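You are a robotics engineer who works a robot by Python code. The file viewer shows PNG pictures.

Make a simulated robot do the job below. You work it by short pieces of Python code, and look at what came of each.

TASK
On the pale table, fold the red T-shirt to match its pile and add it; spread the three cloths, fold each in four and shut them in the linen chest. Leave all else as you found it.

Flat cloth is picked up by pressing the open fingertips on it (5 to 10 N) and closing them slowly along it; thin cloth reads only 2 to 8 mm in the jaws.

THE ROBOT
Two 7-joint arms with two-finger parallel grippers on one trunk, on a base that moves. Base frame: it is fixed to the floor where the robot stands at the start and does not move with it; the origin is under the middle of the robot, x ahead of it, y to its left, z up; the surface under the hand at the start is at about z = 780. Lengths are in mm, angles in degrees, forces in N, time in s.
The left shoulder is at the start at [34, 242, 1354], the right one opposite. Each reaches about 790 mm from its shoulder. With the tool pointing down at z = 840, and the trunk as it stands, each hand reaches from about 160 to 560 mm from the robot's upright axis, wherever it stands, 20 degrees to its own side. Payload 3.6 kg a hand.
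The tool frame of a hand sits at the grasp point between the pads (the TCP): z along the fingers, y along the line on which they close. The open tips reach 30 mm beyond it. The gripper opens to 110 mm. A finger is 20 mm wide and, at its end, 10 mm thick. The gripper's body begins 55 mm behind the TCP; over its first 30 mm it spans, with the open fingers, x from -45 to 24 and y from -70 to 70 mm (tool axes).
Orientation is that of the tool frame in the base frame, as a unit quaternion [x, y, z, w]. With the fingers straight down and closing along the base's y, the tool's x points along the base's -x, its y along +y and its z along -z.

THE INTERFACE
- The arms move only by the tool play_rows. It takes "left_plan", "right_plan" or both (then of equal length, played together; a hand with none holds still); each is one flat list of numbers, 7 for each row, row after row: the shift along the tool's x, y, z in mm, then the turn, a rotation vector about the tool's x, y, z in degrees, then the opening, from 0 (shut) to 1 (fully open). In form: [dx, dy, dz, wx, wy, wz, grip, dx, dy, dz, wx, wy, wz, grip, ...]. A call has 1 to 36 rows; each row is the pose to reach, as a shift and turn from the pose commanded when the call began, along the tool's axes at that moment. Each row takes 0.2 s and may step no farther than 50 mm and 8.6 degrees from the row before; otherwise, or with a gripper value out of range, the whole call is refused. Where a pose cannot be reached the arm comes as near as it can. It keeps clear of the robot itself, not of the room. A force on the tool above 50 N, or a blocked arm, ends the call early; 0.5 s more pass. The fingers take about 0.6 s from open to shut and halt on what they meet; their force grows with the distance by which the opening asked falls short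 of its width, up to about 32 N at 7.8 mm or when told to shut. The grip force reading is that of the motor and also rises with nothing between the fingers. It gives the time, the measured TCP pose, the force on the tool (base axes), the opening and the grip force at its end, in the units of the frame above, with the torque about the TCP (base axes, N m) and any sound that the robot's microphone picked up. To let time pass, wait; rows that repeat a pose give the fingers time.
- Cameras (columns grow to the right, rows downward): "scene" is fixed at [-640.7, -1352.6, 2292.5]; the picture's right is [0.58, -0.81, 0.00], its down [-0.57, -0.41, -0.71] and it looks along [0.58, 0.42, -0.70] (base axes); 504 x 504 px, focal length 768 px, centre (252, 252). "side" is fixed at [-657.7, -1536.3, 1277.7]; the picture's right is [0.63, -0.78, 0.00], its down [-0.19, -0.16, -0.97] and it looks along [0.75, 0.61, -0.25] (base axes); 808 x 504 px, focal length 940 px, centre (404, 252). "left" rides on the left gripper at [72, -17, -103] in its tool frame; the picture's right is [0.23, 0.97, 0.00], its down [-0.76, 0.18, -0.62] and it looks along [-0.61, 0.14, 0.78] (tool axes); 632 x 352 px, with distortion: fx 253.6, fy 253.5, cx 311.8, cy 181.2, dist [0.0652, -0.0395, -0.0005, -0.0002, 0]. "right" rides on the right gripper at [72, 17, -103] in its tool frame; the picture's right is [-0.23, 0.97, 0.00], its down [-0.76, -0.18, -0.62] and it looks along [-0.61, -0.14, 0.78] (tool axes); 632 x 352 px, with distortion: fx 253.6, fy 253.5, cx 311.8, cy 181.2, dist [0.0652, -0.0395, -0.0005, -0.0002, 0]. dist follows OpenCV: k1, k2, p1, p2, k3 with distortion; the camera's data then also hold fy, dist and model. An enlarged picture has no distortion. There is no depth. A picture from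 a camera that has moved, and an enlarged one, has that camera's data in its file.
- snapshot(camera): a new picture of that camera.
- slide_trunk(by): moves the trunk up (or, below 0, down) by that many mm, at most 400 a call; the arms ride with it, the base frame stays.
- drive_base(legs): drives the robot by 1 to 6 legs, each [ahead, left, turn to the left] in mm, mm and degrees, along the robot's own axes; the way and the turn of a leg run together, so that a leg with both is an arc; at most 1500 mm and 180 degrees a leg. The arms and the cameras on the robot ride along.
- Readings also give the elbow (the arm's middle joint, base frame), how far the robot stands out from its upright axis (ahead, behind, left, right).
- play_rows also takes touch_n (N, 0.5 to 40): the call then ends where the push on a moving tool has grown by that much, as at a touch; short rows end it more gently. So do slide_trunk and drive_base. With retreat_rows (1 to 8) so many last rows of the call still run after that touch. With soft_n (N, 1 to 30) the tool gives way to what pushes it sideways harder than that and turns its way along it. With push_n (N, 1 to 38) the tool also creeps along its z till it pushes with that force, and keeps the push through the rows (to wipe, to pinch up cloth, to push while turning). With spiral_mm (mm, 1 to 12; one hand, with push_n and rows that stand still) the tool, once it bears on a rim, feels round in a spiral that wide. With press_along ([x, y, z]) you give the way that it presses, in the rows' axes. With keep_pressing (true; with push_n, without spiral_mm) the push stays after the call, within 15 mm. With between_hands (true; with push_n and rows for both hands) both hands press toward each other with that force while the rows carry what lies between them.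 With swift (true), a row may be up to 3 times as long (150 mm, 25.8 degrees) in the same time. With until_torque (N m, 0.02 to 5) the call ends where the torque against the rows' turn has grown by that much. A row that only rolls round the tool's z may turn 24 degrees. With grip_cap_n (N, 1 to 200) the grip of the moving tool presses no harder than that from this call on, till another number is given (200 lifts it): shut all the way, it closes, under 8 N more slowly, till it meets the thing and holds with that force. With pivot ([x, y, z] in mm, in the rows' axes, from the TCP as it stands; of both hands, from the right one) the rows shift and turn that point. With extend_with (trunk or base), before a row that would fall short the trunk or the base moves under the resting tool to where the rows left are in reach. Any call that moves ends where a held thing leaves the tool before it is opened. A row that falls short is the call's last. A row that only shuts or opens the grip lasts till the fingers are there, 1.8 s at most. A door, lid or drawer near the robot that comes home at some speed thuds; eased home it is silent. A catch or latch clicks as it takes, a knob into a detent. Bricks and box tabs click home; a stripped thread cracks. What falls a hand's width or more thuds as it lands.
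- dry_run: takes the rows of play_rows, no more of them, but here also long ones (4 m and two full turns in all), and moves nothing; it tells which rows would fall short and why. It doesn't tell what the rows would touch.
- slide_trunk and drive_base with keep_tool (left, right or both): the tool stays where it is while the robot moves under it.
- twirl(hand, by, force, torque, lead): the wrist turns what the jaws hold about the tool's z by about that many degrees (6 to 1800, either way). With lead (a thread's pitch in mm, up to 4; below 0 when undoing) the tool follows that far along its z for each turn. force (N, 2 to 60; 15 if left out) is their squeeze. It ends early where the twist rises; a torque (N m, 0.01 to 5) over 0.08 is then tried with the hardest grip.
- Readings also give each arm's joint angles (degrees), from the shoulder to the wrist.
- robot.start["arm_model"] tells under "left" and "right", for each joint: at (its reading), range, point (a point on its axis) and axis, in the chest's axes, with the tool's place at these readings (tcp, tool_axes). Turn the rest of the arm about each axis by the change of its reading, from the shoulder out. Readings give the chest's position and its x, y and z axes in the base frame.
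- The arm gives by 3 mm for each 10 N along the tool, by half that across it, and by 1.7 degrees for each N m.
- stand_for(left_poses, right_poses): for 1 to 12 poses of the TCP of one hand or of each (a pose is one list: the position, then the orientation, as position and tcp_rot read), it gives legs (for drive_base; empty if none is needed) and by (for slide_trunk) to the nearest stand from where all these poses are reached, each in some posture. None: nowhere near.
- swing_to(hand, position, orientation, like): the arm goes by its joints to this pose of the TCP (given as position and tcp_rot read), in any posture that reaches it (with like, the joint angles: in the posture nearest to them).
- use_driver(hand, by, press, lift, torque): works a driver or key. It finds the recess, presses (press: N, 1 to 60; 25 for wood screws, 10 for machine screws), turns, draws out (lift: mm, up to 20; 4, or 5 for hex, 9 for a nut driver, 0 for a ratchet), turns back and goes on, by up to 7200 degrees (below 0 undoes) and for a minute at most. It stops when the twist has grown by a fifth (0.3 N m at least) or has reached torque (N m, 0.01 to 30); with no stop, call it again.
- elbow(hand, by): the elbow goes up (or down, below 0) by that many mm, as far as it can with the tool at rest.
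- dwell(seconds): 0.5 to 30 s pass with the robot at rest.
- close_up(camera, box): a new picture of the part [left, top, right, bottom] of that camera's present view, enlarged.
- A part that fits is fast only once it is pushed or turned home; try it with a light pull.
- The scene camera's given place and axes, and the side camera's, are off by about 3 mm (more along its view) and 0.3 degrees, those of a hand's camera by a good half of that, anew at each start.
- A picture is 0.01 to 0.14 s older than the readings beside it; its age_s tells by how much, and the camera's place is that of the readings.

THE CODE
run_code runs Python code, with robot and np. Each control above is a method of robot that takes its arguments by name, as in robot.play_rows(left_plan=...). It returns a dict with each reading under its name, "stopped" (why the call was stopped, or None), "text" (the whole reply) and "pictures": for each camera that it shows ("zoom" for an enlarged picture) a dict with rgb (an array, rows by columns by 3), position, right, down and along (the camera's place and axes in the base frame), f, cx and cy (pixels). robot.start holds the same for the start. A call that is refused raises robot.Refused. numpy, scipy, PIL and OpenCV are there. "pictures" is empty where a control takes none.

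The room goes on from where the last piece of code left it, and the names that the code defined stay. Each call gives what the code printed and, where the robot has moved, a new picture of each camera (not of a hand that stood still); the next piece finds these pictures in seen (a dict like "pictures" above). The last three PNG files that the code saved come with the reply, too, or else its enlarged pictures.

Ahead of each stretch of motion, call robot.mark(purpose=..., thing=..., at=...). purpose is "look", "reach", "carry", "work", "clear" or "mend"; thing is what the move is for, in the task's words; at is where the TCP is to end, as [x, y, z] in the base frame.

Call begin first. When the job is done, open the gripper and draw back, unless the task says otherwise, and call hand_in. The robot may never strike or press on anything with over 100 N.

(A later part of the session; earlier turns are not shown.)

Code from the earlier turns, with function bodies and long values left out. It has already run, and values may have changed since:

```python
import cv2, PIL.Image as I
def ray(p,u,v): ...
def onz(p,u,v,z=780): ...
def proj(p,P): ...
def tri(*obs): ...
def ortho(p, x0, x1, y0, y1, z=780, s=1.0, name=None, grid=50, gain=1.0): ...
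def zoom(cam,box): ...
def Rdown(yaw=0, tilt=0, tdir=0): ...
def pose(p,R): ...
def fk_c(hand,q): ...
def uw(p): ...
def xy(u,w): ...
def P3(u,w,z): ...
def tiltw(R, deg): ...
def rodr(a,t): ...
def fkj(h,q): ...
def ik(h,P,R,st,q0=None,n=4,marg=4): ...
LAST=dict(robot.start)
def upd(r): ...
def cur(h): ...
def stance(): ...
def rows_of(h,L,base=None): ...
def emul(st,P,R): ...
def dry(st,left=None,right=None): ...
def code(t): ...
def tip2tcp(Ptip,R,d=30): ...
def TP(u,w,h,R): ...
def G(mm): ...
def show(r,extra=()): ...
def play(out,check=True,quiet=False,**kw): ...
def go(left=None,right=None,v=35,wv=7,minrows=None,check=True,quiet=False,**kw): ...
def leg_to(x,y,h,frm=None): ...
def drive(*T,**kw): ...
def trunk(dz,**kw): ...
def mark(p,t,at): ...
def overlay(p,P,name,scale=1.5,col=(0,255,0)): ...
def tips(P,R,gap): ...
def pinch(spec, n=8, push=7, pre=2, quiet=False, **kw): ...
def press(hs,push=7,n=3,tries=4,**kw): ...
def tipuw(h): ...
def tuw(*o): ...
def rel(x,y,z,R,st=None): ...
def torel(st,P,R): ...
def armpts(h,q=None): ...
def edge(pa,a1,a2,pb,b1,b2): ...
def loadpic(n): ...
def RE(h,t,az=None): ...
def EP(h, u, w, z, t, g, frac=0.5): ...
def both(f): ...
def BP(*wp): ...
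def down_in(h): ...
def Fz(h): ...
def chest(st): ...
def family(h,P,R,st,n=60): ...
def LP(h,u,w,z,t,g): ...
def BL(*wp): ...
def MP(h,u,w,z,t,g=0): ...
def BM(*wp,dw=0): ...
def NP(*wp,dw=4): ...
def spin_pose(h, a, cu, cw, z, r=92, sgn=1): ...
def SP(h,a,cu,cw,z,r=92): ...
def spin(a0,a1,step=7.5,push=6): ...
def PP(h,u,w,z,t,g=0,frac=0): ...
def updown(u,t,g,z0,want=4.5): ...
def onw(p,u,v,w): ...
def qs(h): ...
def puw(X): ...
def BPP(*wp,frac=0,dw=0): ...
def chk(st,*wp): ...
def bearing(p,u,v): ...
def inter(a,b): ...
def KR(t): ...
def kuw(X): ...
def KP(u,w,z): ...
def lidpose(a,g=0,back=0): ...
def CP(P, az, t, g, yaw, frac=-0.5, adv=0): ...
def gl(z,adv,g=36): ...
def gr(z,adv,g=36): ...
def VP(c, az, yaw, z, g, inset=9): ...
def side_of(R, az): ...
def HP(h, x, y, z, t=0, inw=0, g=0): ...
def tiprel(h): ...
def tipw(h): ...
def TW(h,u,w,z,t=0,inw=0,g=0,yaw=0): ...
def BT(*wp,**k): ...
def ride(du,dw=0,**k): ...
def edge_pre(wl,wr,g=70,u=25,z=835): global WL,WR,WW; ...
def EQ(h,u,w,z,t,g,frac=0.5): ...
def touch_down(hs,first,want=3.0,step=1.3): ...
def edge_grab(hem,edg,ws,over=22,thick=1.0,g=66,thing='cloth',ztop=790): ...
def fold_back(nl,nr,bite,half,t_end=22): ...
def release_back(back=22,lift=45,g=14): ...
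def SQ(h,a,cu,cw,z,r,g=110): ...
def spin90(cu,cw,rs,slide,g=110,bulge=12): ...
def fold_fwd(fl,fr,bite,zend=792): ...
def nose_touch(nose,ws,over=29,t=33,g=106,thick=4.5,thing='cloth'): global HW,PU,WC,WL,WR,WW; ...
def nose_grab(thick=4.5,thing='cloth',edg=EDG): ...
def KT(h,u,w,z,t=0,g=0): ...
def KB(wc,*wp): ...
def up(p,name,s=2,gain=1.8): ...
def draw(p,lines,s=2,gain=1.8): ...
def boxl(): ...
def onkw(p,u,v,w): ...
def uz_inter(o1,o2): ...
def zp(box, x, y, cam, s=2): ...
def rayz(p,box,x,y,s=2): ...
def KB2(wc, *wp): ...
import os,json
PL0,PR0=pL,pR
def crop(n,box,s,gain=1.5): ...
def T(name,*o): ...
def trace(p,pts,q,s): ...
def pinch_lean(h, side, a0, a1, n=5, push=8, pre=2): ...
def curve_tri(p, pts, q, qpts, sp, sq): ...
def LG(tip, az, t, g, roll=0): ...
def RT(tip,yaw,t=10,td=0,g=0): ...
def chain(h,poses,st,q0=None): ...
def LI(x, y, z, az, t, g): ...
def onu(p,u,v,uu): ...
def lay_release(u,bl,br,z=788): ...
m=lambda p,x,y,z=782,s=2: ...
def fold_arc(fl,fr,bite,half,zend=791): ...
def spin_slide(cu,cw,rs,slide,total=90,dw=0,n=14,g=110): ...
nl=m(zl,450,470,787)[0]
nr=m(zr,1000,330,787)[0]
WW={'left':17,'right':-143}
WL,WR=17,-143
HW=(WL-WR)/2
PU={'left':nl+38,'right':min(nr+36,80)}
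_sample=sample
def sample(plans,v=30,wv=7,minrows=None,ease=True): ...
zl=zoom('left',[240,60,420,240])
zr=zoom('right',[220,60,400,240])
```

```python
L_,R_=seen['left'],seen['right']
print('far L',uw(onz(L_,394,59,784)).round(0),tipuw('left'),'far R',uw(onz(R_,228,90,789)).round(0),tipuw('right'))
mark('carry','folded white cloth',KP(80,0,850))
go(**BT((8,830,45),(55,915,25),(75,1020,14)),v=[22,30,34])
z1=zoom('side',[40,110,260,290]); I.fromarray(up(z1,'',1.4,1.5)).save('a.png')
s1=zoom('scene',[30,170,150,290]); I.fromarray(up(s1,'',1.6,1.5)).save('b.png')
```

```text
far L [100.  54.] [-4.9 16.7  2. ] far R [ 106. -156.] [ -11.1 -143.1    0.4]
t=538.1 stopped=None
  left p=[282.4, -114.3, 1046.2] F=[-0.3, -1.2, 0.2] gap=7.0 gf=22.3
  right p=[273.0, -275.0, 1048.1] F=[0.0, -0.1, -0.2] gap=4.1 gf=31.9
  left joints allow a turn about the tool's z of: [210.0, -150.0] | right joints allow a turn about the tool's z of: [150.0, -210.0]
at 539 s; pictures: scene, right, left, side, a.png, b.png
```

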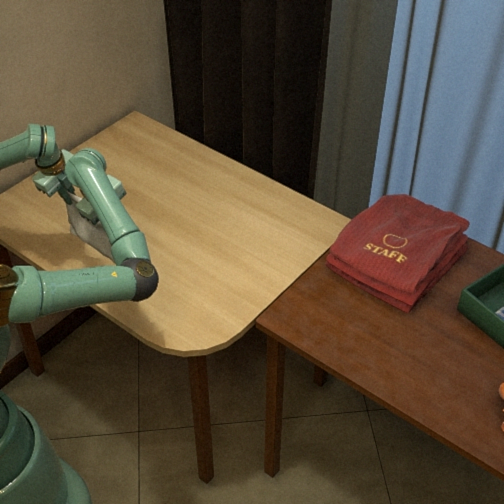

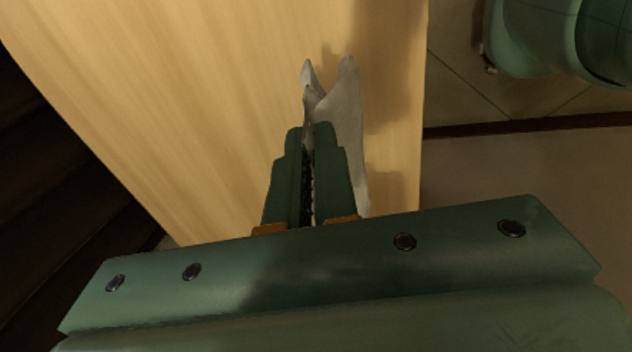

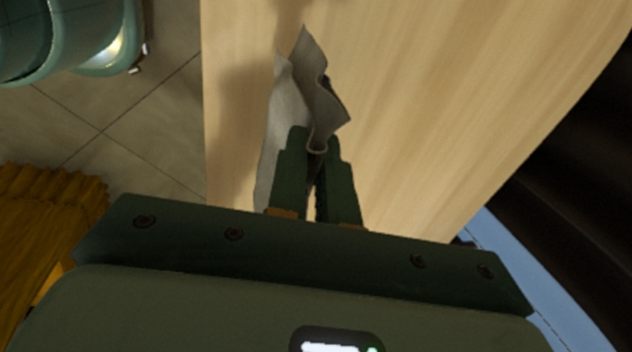

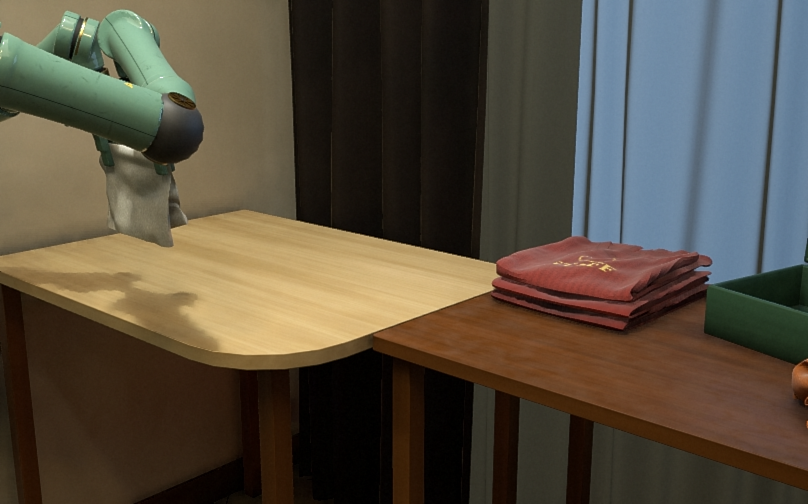

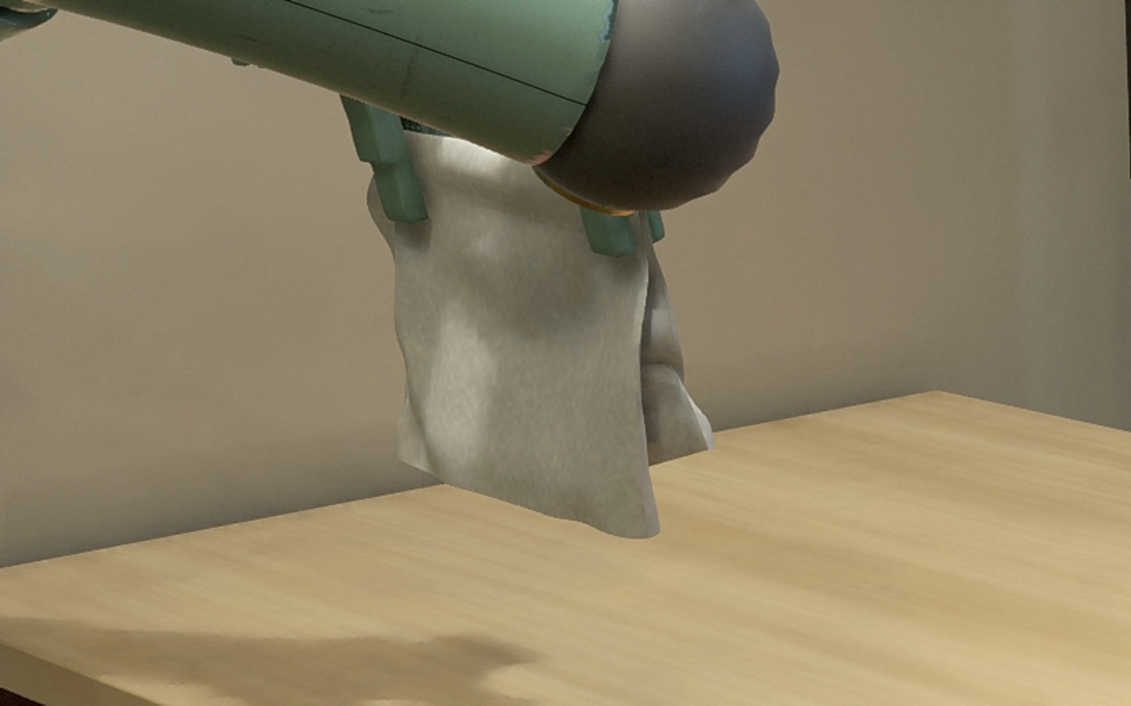

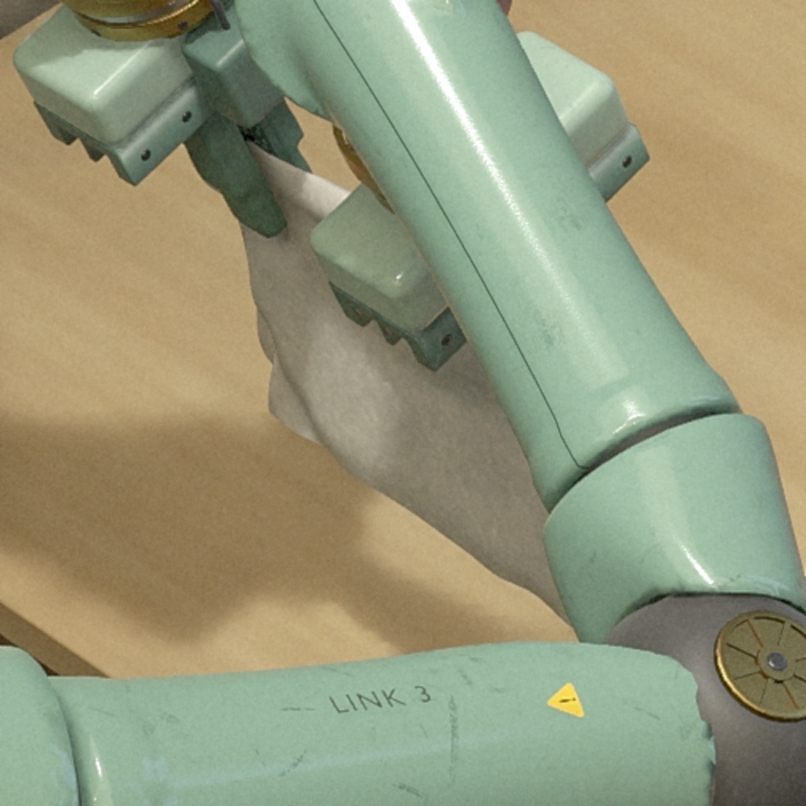

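```python
drive((-80,-680,-10),(258,-1045,-18.2))
PO_L,PO_R=[robot.snapshot(camera=c)['pictures'][c] for c in('left','right')]
ZO_L=zoom('left',[60,90,240,230]); ZO_R=zoom('right',[440,0,632,110])
go(**KB2(0,(130,1000,16,0,0),(200,955,18,0,-6),(213,910,18,0,-12)),v=[34,26,16])
zl=zoom('left',[180,0,460,156]); I.fromarray(up(zl,'',2)).save('a.png')
zr=zoom('right',[170,0,450,156]); I.fromarray(up(zr,'',2)).save('b.png')
```

```text
base [256.7, -1049.6, -18.6] stopped None [520.0, 290.0, 370.0, 400.0]
t=550.8 stopped=None
  left p=[903.1, -1172.6, 926.9] F=[0.0, -0.7, 0.2] gap=7.0 gf=22.5
  right p=[853.9, -1324.5, 938.9] F=[-0.2, -0.7, -0.3] gap=4.1 gf=32.1
  left joints allow a turn about the tool's z of: [140.0, -220.0] | right joints allow a turn about the tool's z of: [210.0, -140.0]
at 551 s; pictures: scene, right, left, side, a.png, b.png
```

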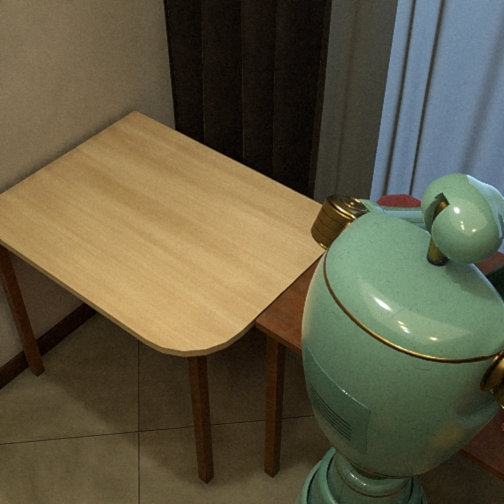

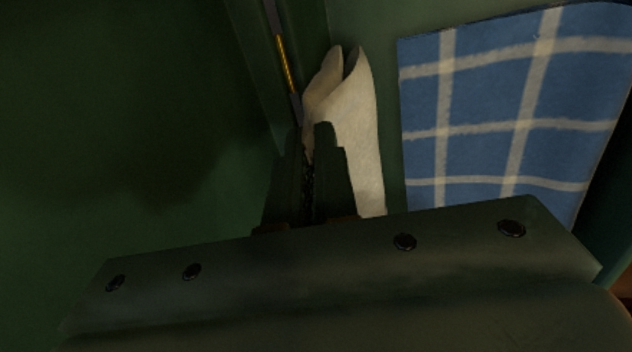

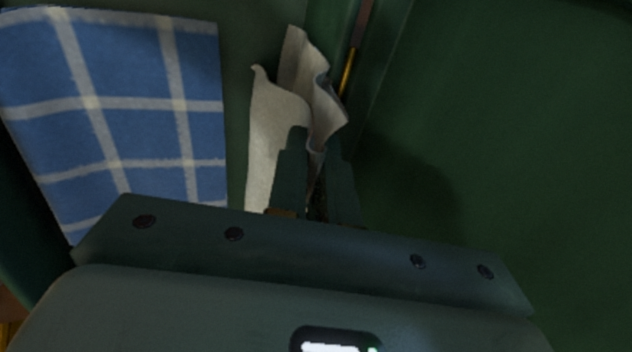

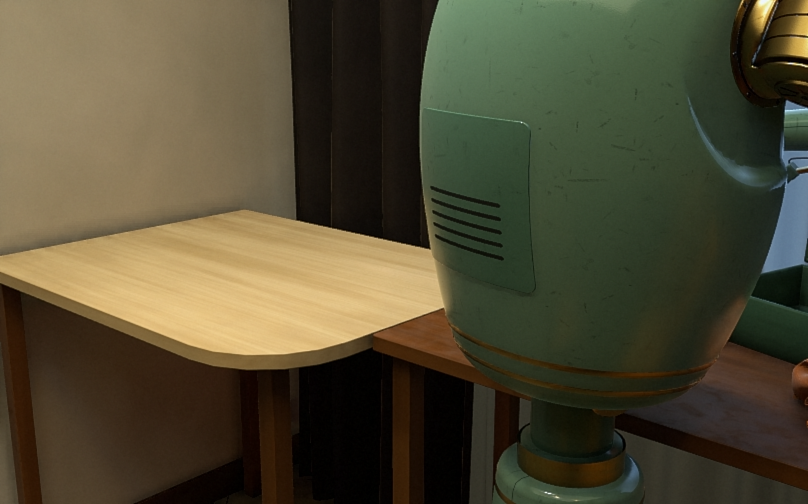

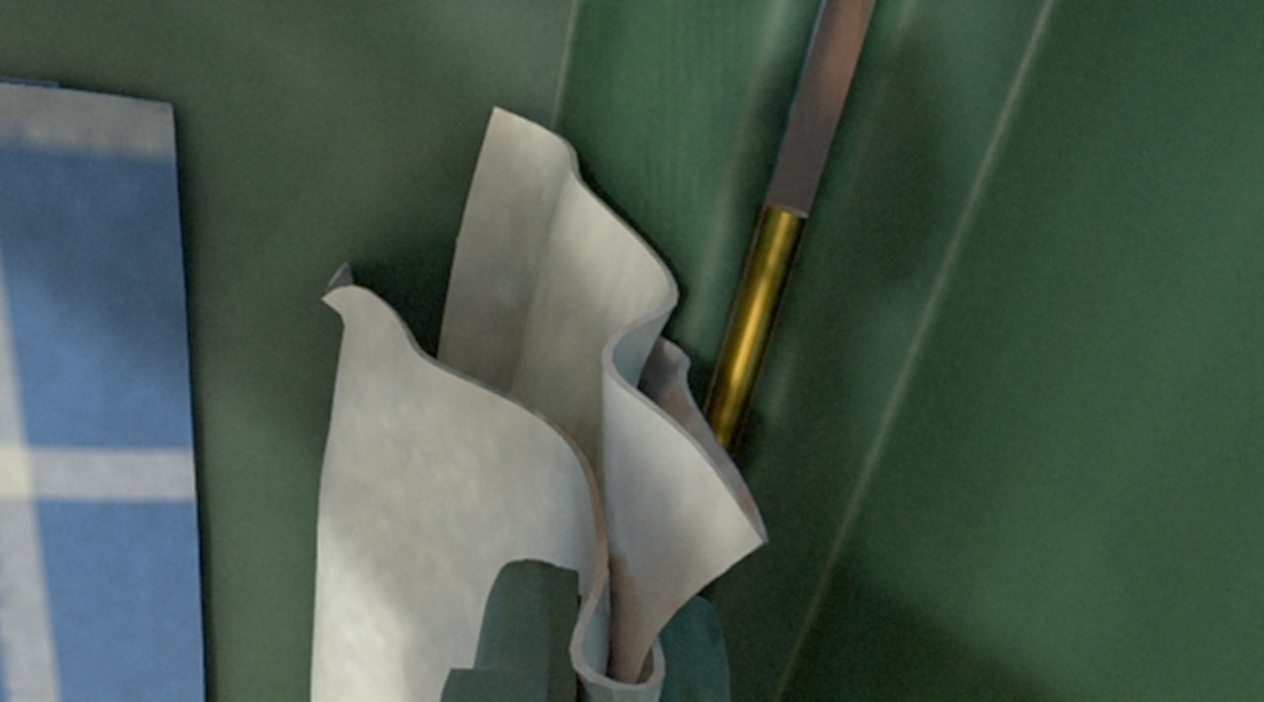

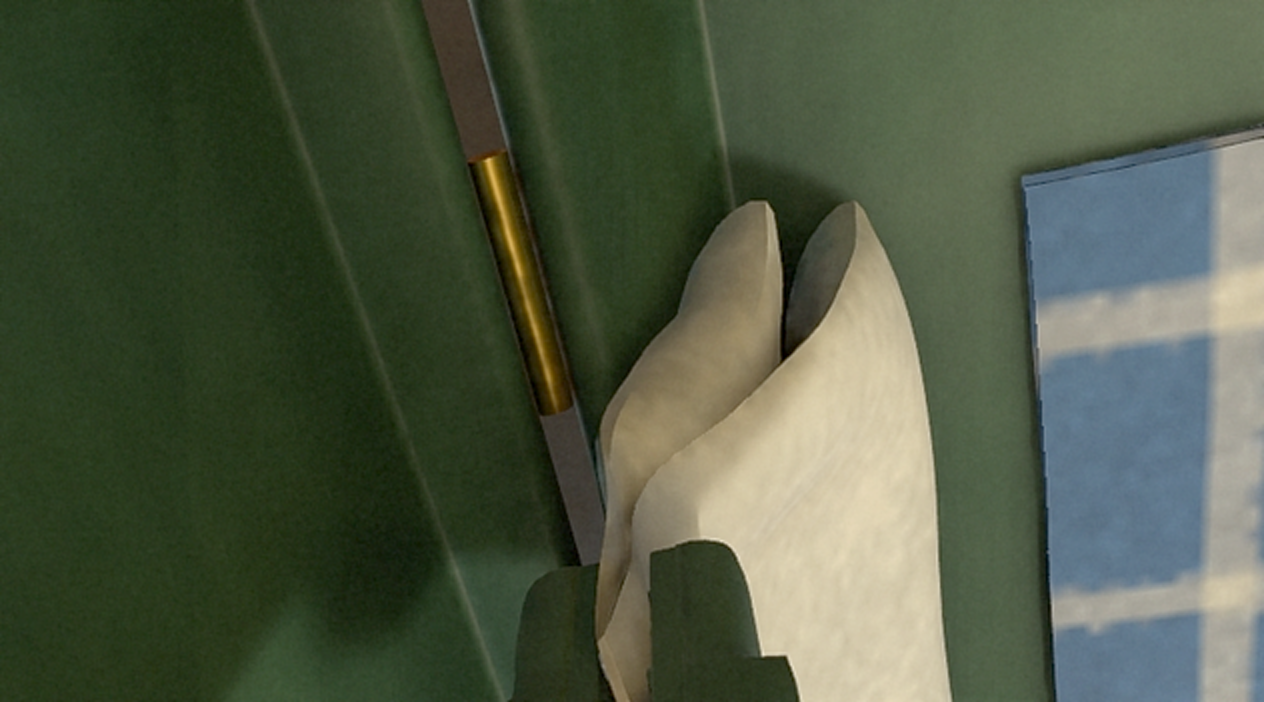

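```python
print('L',kuw(onz(zl,345/2,264/2,790)).round(0),kuw(onz(zl,322/2,297/2,792)).round(0),'R',kuw(onz(zr,857/2,202/2,790)).round(0))
go(**KB2(0,(208,906,17,0,-12),(182,906,16,0,-12),(146,896,13,2,-12),(110,872,9,4,-10),(87,843,6,6,-6),(77,823,3,7,-2),(74,814,2,7,-1)),v=[8,16,20,22,22,18,10])
zl=zoom('left',[240,50,520,206]); I.fromarray(up(zl,'',2,2.0)).save('a.png')
zr=zoom('right',[110,50,390,206]); I.fromarray(up(zr,'',2,2.0)).save('b.png')
```

```text
L [197.  89. 790.] [193.  83. 792.] R [204. -98. 790.]
t=553.6 stopped=None
  left p=[785.9, -1133.5, 843.1] F=[0.1, -0.2, 0.1] gap=7.0 gf=21.2
  right p=[729.7, -1282.8, 844.1] F=[0.4, -0.2, 0.9] gap=4.1 gf=31.9
  left joints allow a turn about the tool's z of: [160.0, -200.0] | right joints allow a turn about the tool's z of: [200.0, -160.0]
at 554 s; pictures: scene, right, left, side, a.png, b.png
```

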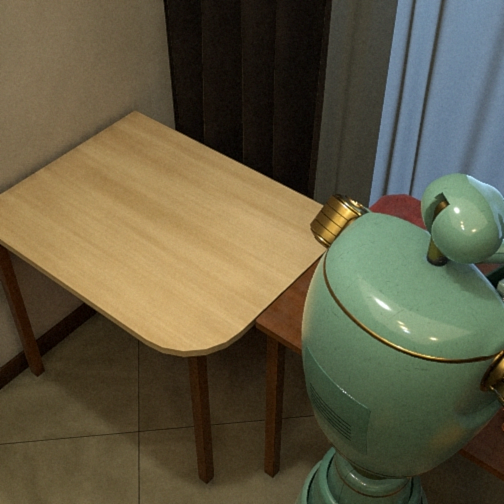

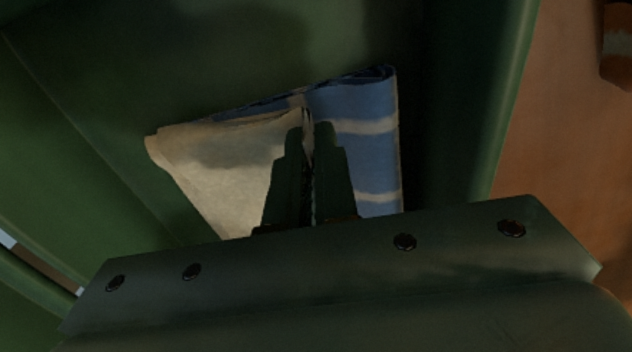

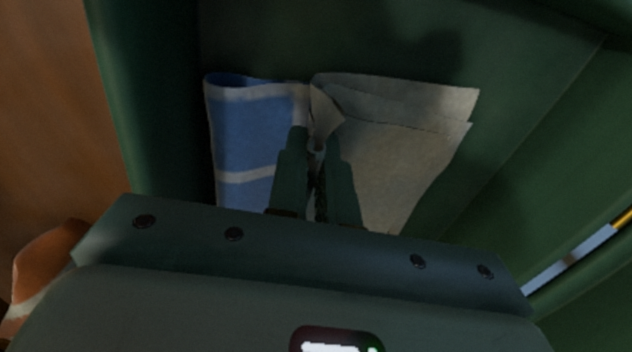

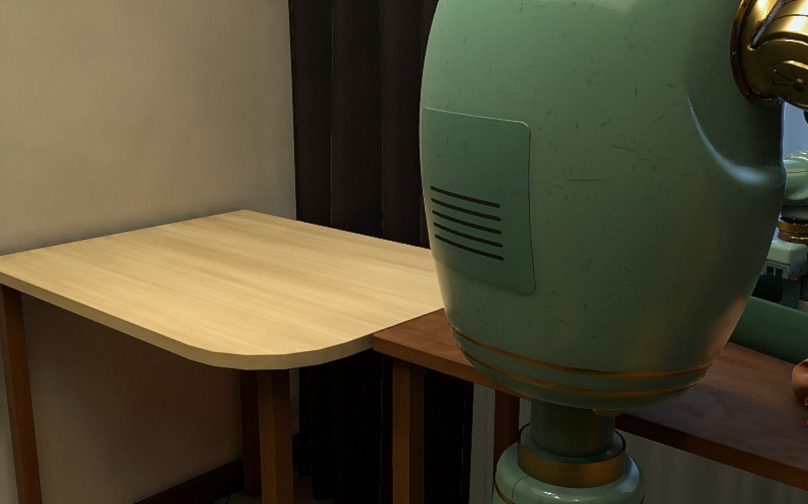

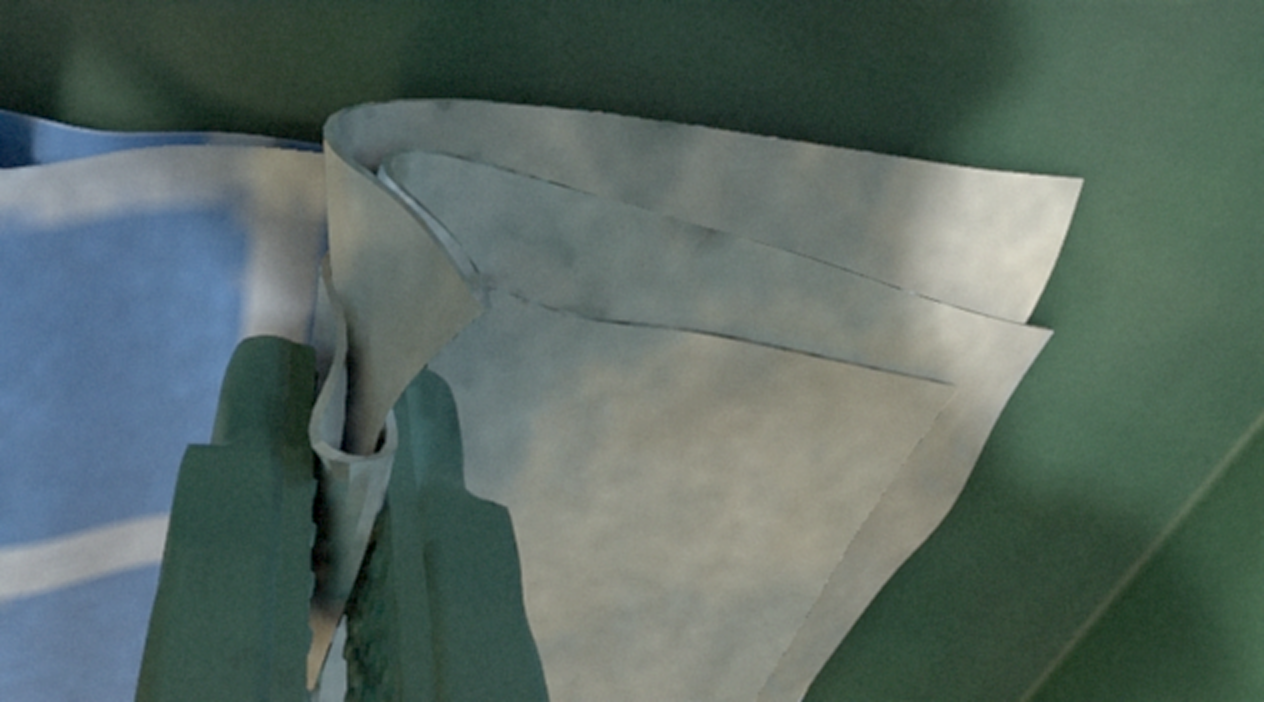

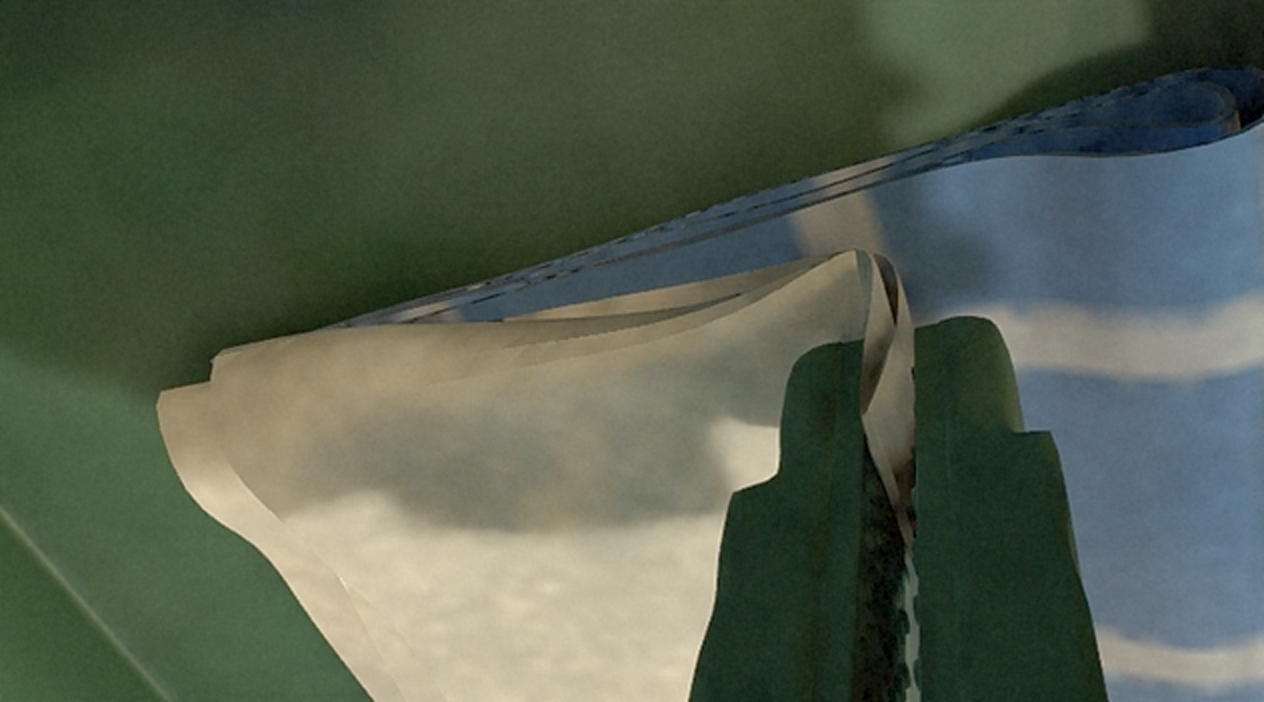

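```python
mark('clear','folded white cloth',KP(58,0,950))
pl={'left':[KT('left',74,HW+1,816,2,20),KT('left',52,HW+3,819,1,20),KT('left',50,HW+3,845,1,22),KT('left',58,HW+8,915,6,30)],
    'right':[KT('right',67,-HW,816,2,18),KT('right',51,-HW,818,0,18),KT('right',50,-HW,845,0,20),KT('right',56,-HW-8,915,6,30)]}
go(**pl,v=[10,14,20,30],minrows=[2,1.5,1,1])
zl=zoom('left',[180,20,520,209]); I.fromarray(up(zl,'',2,1.8)).save('a.png')
zr=zoom('right',[110,20,450,209]); I.fromarray(up(zr,'',2,1.8)).save('b.png')
```

```text
t=556.0 stopped=None
  left p=[765.0, -1118.3, 944.1] F=[0.2, 0.0, -0.4] gap=28.9 gf=0.0
  right p=[707.3, -1285.8, 944.4] F=[0.0, -0.7, -0.2] gap=28.5 gf=0.0
  left joints allow a turn about the tool's z of: [180.0, -160.0] | right joints allow a turn about the tool's z of: [160.0, -180.0]
at 556 s; pictures: scene, right, left, side, a.png, b.png
```

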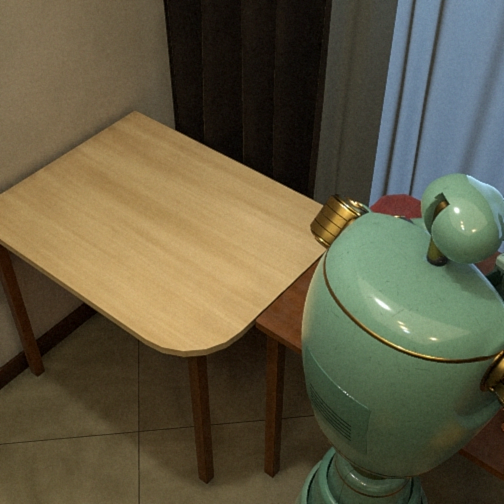

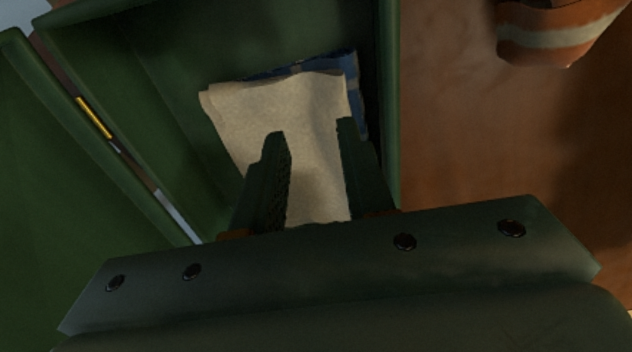

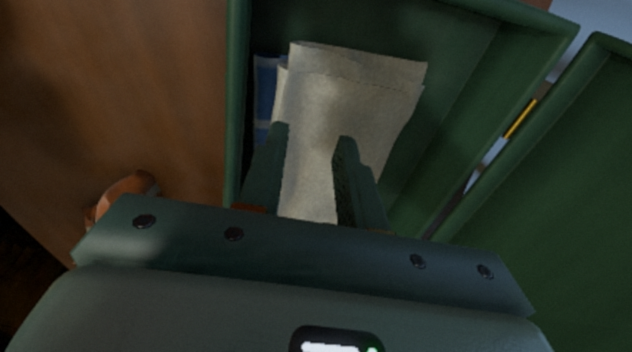

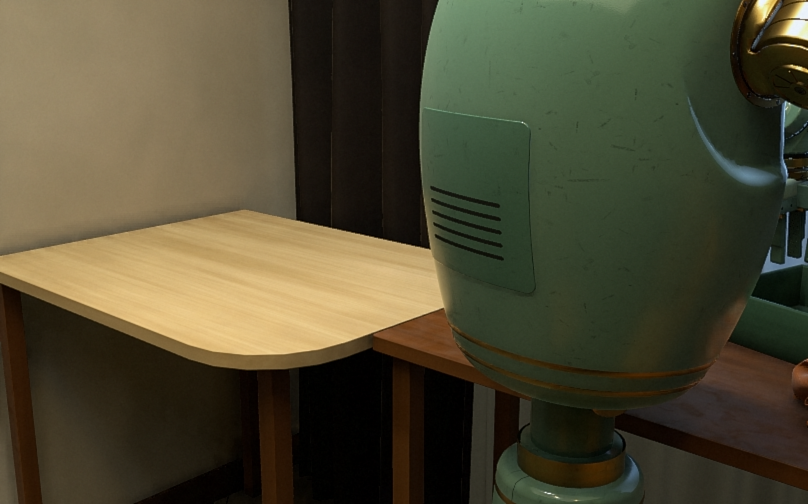

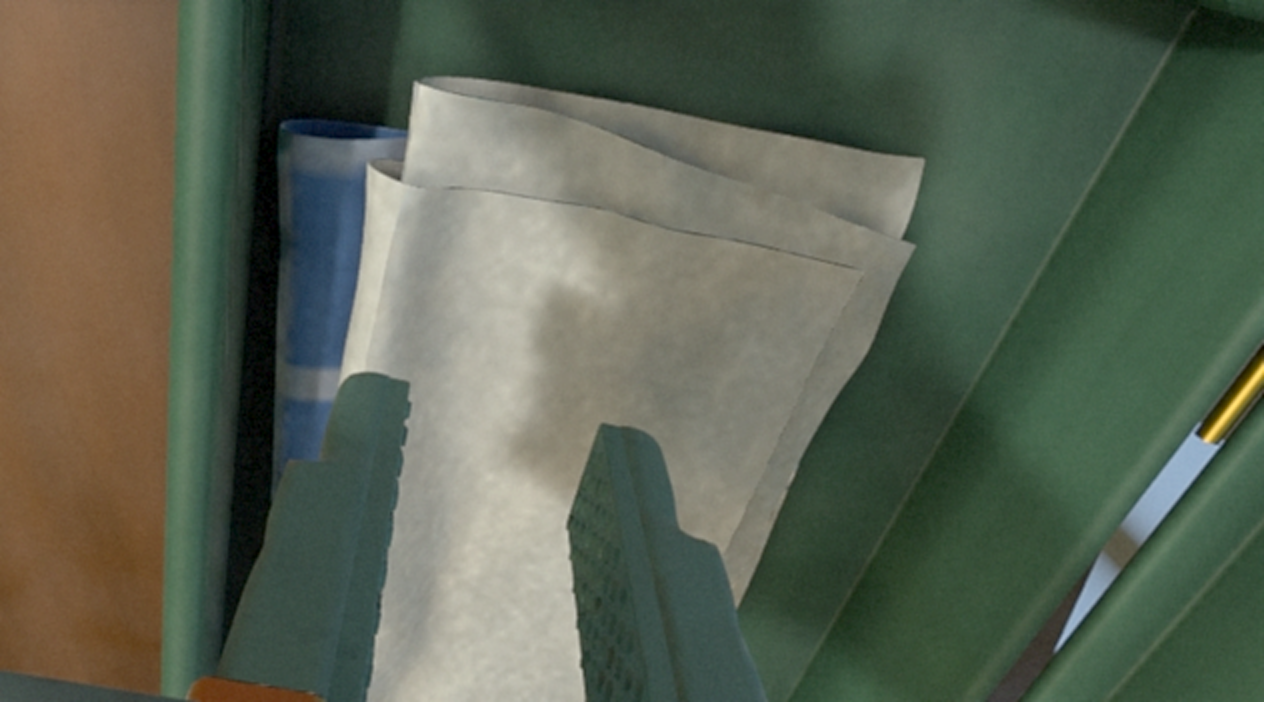

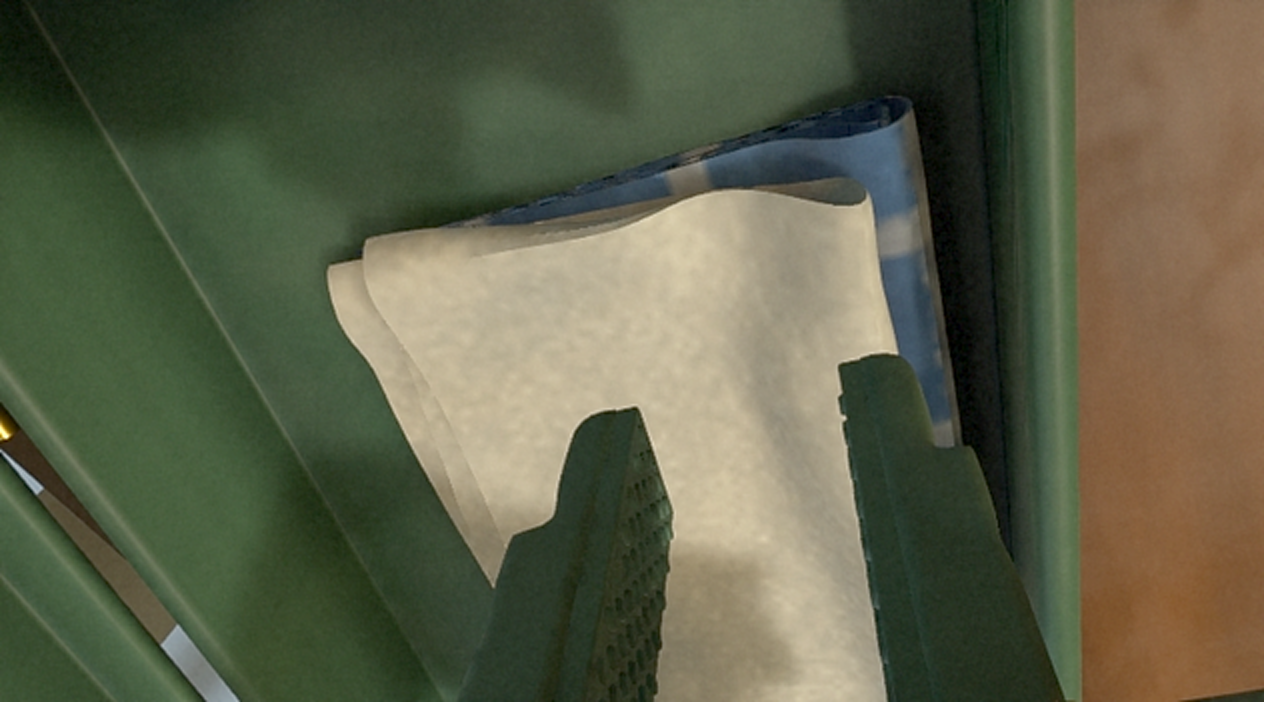

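```python
print('white corners',[kuw(onz(zl,x/2,y/2,z)).round(0) for x,y,z in((923,158,793),(914,245,796),(862,268,798),(415,82,810),(368,167,810))],[kuw(onz(zr,x/2,y/2,z)).round(0) for x,y,z in((330,267,798),(366,240,808),(868,195,815))])
I.fromarray(np.hstack([up(ZO_L,'',1.3,1.8),up(ZO_R,'',1.3,1.8)])).save('a.png')
def find(Cw,minf,skip=('side',)):
    fs=sorted(f[:-5] for f in os.listdir('pics') if f.endswith('.json')); good=[]
    for f in fs:
        d=json.load(open('pics/'+f+'.json'))
        p={k:(np.array(v) if isinstance(v,list) else v) for k,v in d.items()}
        uv=proj(p,Cw); Z=(Cw-p['position'])@p['along']; sz=I.open('pics/'+f+'.png').size
        if 0<uv[0]<sz[0] and 0<uv[1]<(sz[1] if 'zoom' in f else 215) and p['f']/Z>minf and not any(s in f for s in skip): good.append((f,round(float(p['f']/Z),2),p['position'].round(0).tolist(),uv.round(0).tolist()))
    return good
for g in find(np.array([520,-1290,810.]),0.4): print(g)
print()
for g in find(np.array([200,-1560,500.]),0.2): print(g)
```

```text
white corners [array([179., 122., 793.]), array([186., 101., 796.]), array([173.,  93., 798.]), array([ 45., 115., 810.]), array([ 38.,  96., 810.])] [array([183., -96., 798.]), array([ 164., -104.,  808.]), array([ 36., -92., 815.])]
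('1045_left', 0.66, [720.0, -1046.0, 1144.0], [142.0, 184.0])
('1047_zoom', 1.67, [720.0, -1046.0, 1144.0], [296.0, 237.0])
('366_zoom', 0.48, [333.0, -489.0, 1057.0], [257.0, 310.0])
('616_left', 0.49, [575.0, -717.0, 1192.0], [88.0, 148.0])
('620_left', 0.49, [575.0, -717.0, 1192.0], [88.0, 148.0])
('659_right', 1.05, [527.0, -1114.0, 1093.0], [123.0, 18.0])
('662_left', 0.46, [608.0, -548.0, 922.0], [92.0, 68.0])
('785_left', 0.66, [720.0, -1038.0, 1141.0], [141.0, 190.0])

('1045_left', 0.34, [720.0, -1046.0, 1144.0], [101.0, 205.0])
('1047_zoom', 0.85, [720.0, -1046.0, 1144.0], [196.0, 287.0])
('365_zoom', 0.36, [43.0, -800.0, 1071.0], [431.0, 326.0])
('366_zoom', 0.37, [333.0, -489.0, 1057.0], [169.0, 170.0])
('589_left', 0.26, [580.0, -732.0, 1317.0], [112.0, 182.0])
('616_left', 0.36, [575.0, -717.0, 1192.0], [3.0, 57.0])
('620_left', 0.36, [575.0, -717.0, 1192.0], [3.0, 57.0])
('674_left', 0.25, [585.0, -620.0, 1262.0], [127.0, 166.0])
('785_left', 0.34, [720.0, -1038.0, 1141.0], [98.0, 209.0])
('850_left', 0.26, [510.0, -846.0, 1300.0], [170.0, 180.0])
at 556 s; pictures: a.png
```

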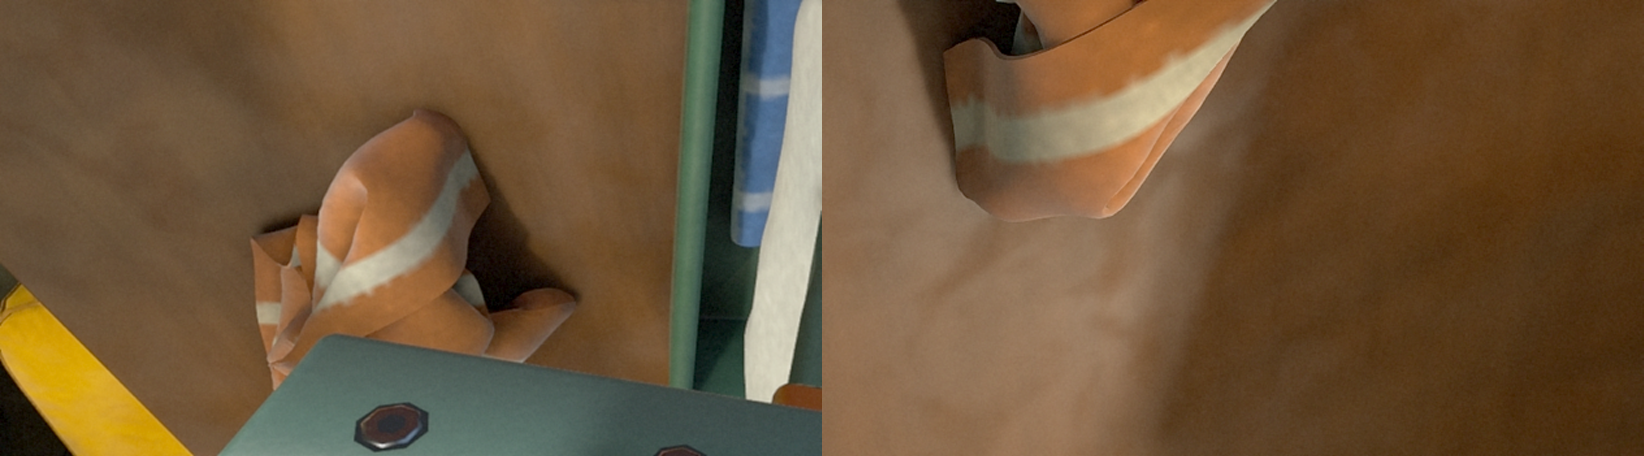

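```python
I.fromarray(np.vstack([up(loadpic('365_zoom'),'',1.5,1.9),up(loadpic('366_zoom'),'',1.5,1.9)])).save('a.png')
I.fromarray(np.vstack([up(loadpic('659_right'),'',1.7,1.8),up(loadpic('616_left'),'',1.7,1.9)])).save('b.png')
I.fromarray(np.vstack([up(PL0,'',1.7,1.9),up(loadpic('850_left'),'',1.7,1.9)])).save('c.png')
```

```text
at 556 s; pictures: a.png, b.png, c.png
```

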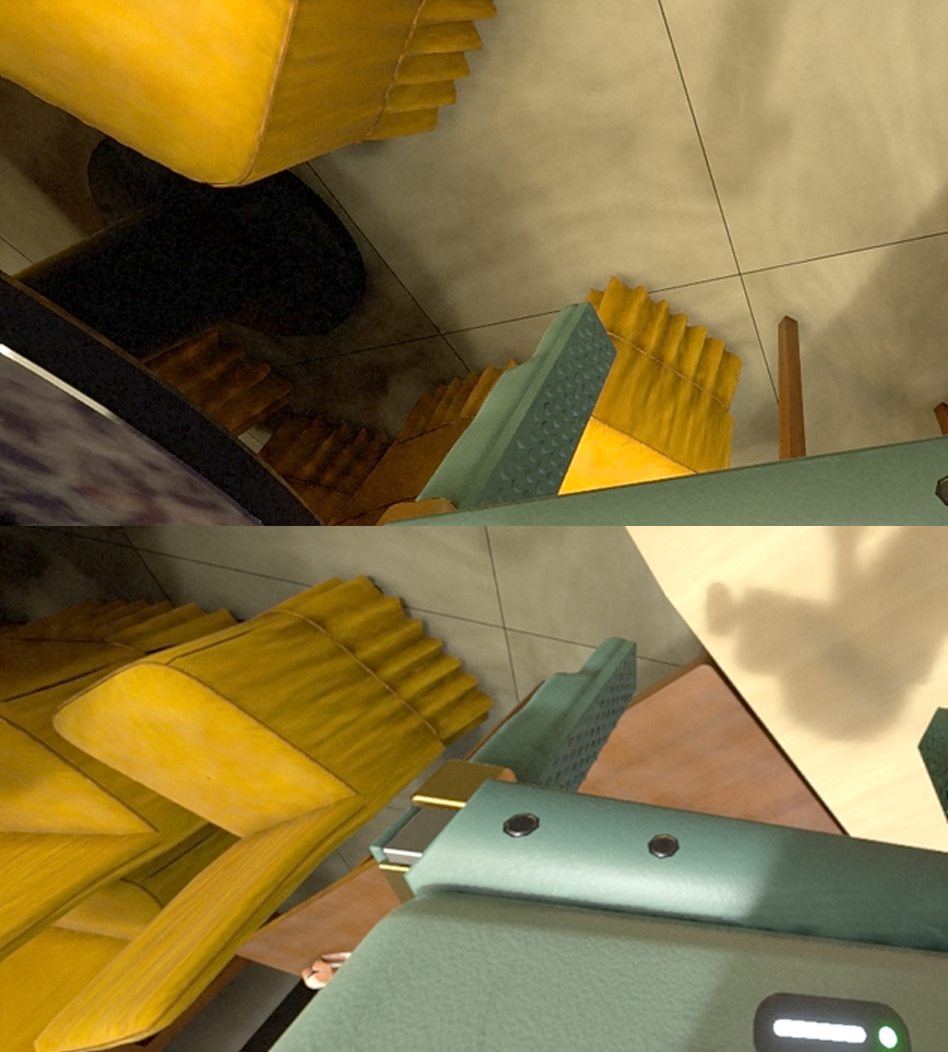

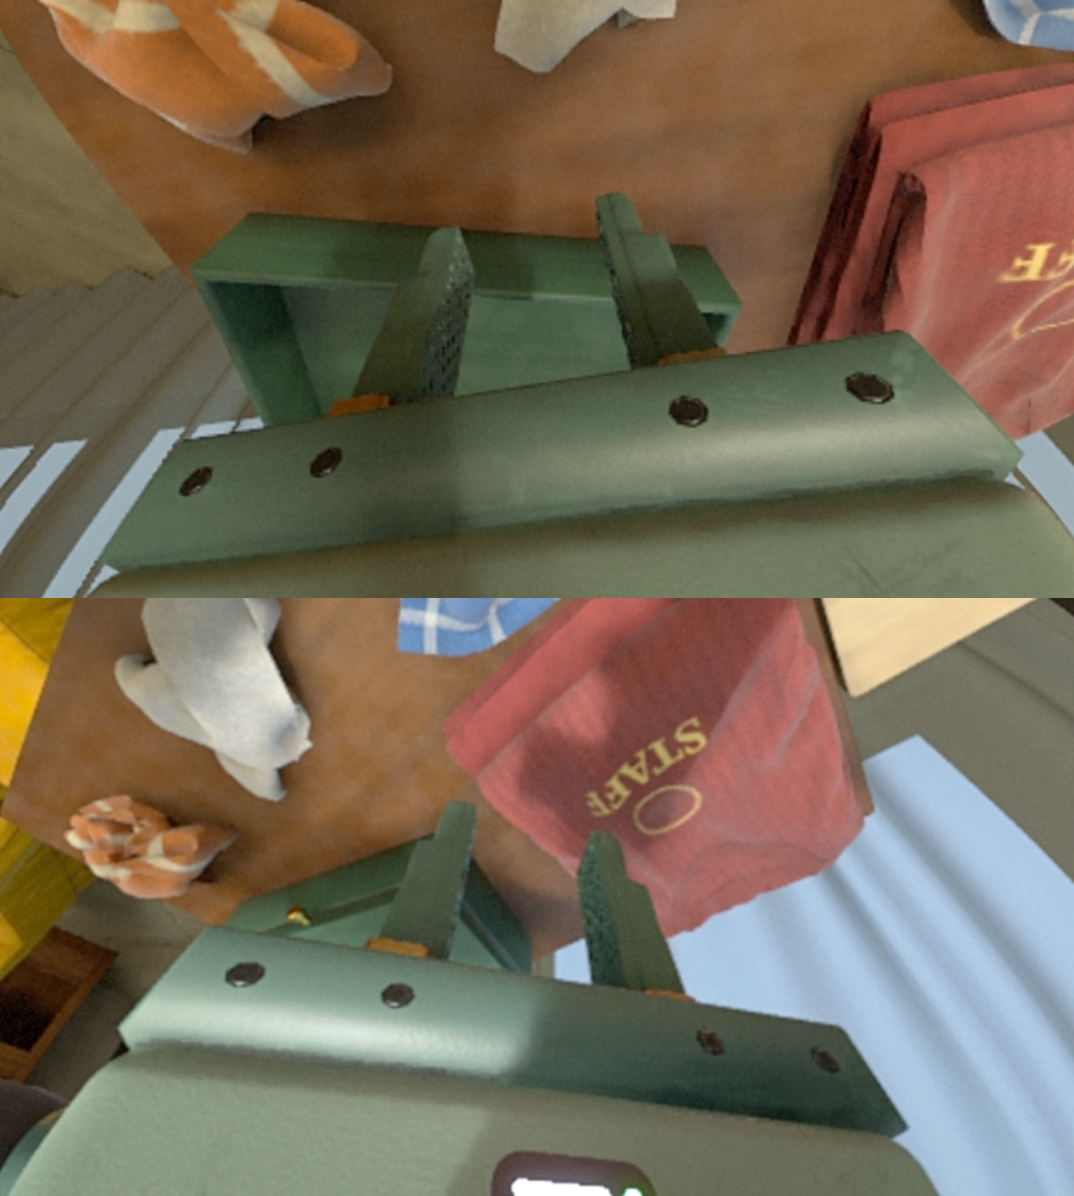

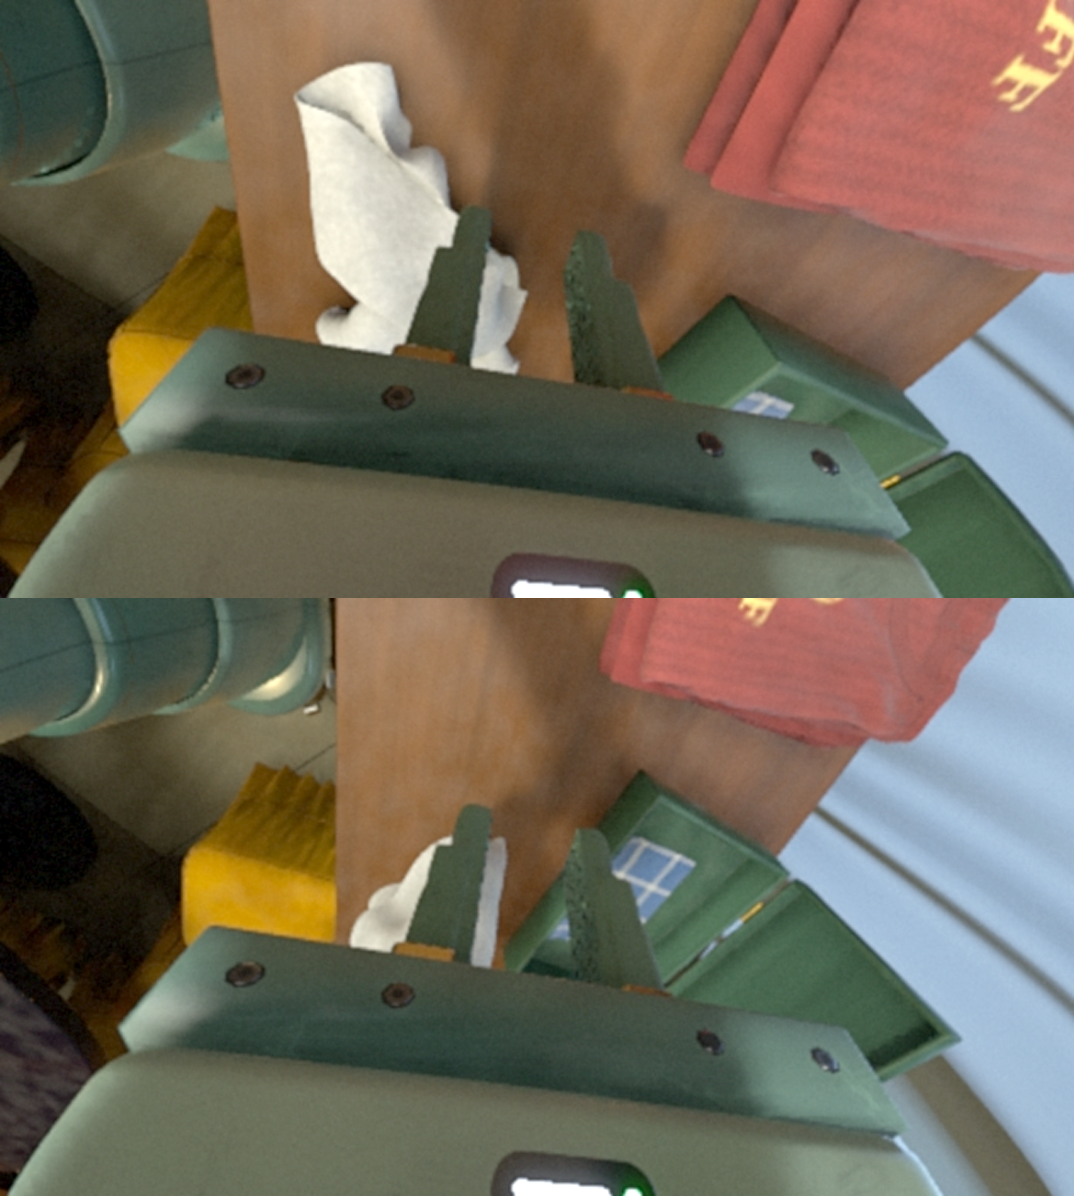

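```python
p366=loadpic('366_zoom'); p365=loadpic('365_zoom'); p850=loadpic('850_left')
q=lambda x,y:(p366,x/1.5,(y-526)/1.5)
print('floor corners',onz(*q(363,575),0).round(0),onz(*q(492,710),0).round(0),onz(p365,613/1.5,278/1.5,0).round(0),onz(p365,741/1.5,358/1.5,0).round(0),onz(p850,260/1.7,(765-598)/1.7,0).round(0))
def above(o,F):  # height at which the ray passes over floor point F
    d=ray(*o); c=o[0]['position']; t=(F[:2]-c[:2])@d[:2]/(d[:2]@d[:2]); return (c+t*d).round(0)
F1=onz(*q(363,575),0); F2=onz(*q(492,710),0)
print('seat',above(q(160,662),F1),above(q(357,795),F2),'back top',above(q(130,1045),F2),above(q(35,1045),F2))
for z in (850,900,950,1000): print(z,onz(*q(130,1045),z).round(0),onz(*q(35,1045),z).round(0),onz(ZO_L,15/1.3,285/1.3,z).round(0))
print(tri(q(130,1045),(ZO_L,10/1.3,290/1.3)))
```

```text
floor corners [  -16. -1490.     0.] [  377. -1588.     0.] [  -20. -1496.     0.] [  358. -1558.     0.] [  -14. -1485.     0.]
seat [    4. -1497.   433.] [  319. -1587.   417.] back top [  369. -1588.   860.] [  300. -1585.   878.]
850 [  371. -1645.   850.] [  295. -1756.   850.] [  439. -1219.   850.]
900 [  362. -1366.   900.] [  304. -1450.   900.] [  487. -1189.   900.]
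950 [  353. -1087.   950.] [  314. -1144.   950.] [  535. -1160.   950.]
1000 [ 344. -808. 1000.] [ 323. -839. 1000.] [  582. -1130.  1000.]
(array([  393.6, -1232.7,   882.9]), array([54., 54.]))
at 556 s; pictures: none, as the robot has not moved
```

```python
mark('reach','orange cloth',(480,-1380,945))
drive((55,-1085,-25))
print(cur('left')[0],cur('right')[0],LAST['right_elbow'])
zl=zoom('left',[130,0,510,230]); I.fromarray(up(zl,'',2.4,1.6)).save('a.png')
zr=zoom('right',[130,0,510,230]); I.fromarray(up(zr,'',2.4,1.6)).save('b.png')
zd=zoom('side',[728,340,808,440]); I.fromarray(up(zd,'',1.4,1.6)).save('c.png')
```

```text
base [55.1, -1082.5, -24.9] stopped None [550.0, 320.0, 360.0, 370.0]
[  551.  -1212.6   945.1] [  475.1 -1372.    944.6] [201.0, -1477.8, 1061.0]
at 558 s; pictures: scene, right, left, side, a.png, b.png, c.png
```

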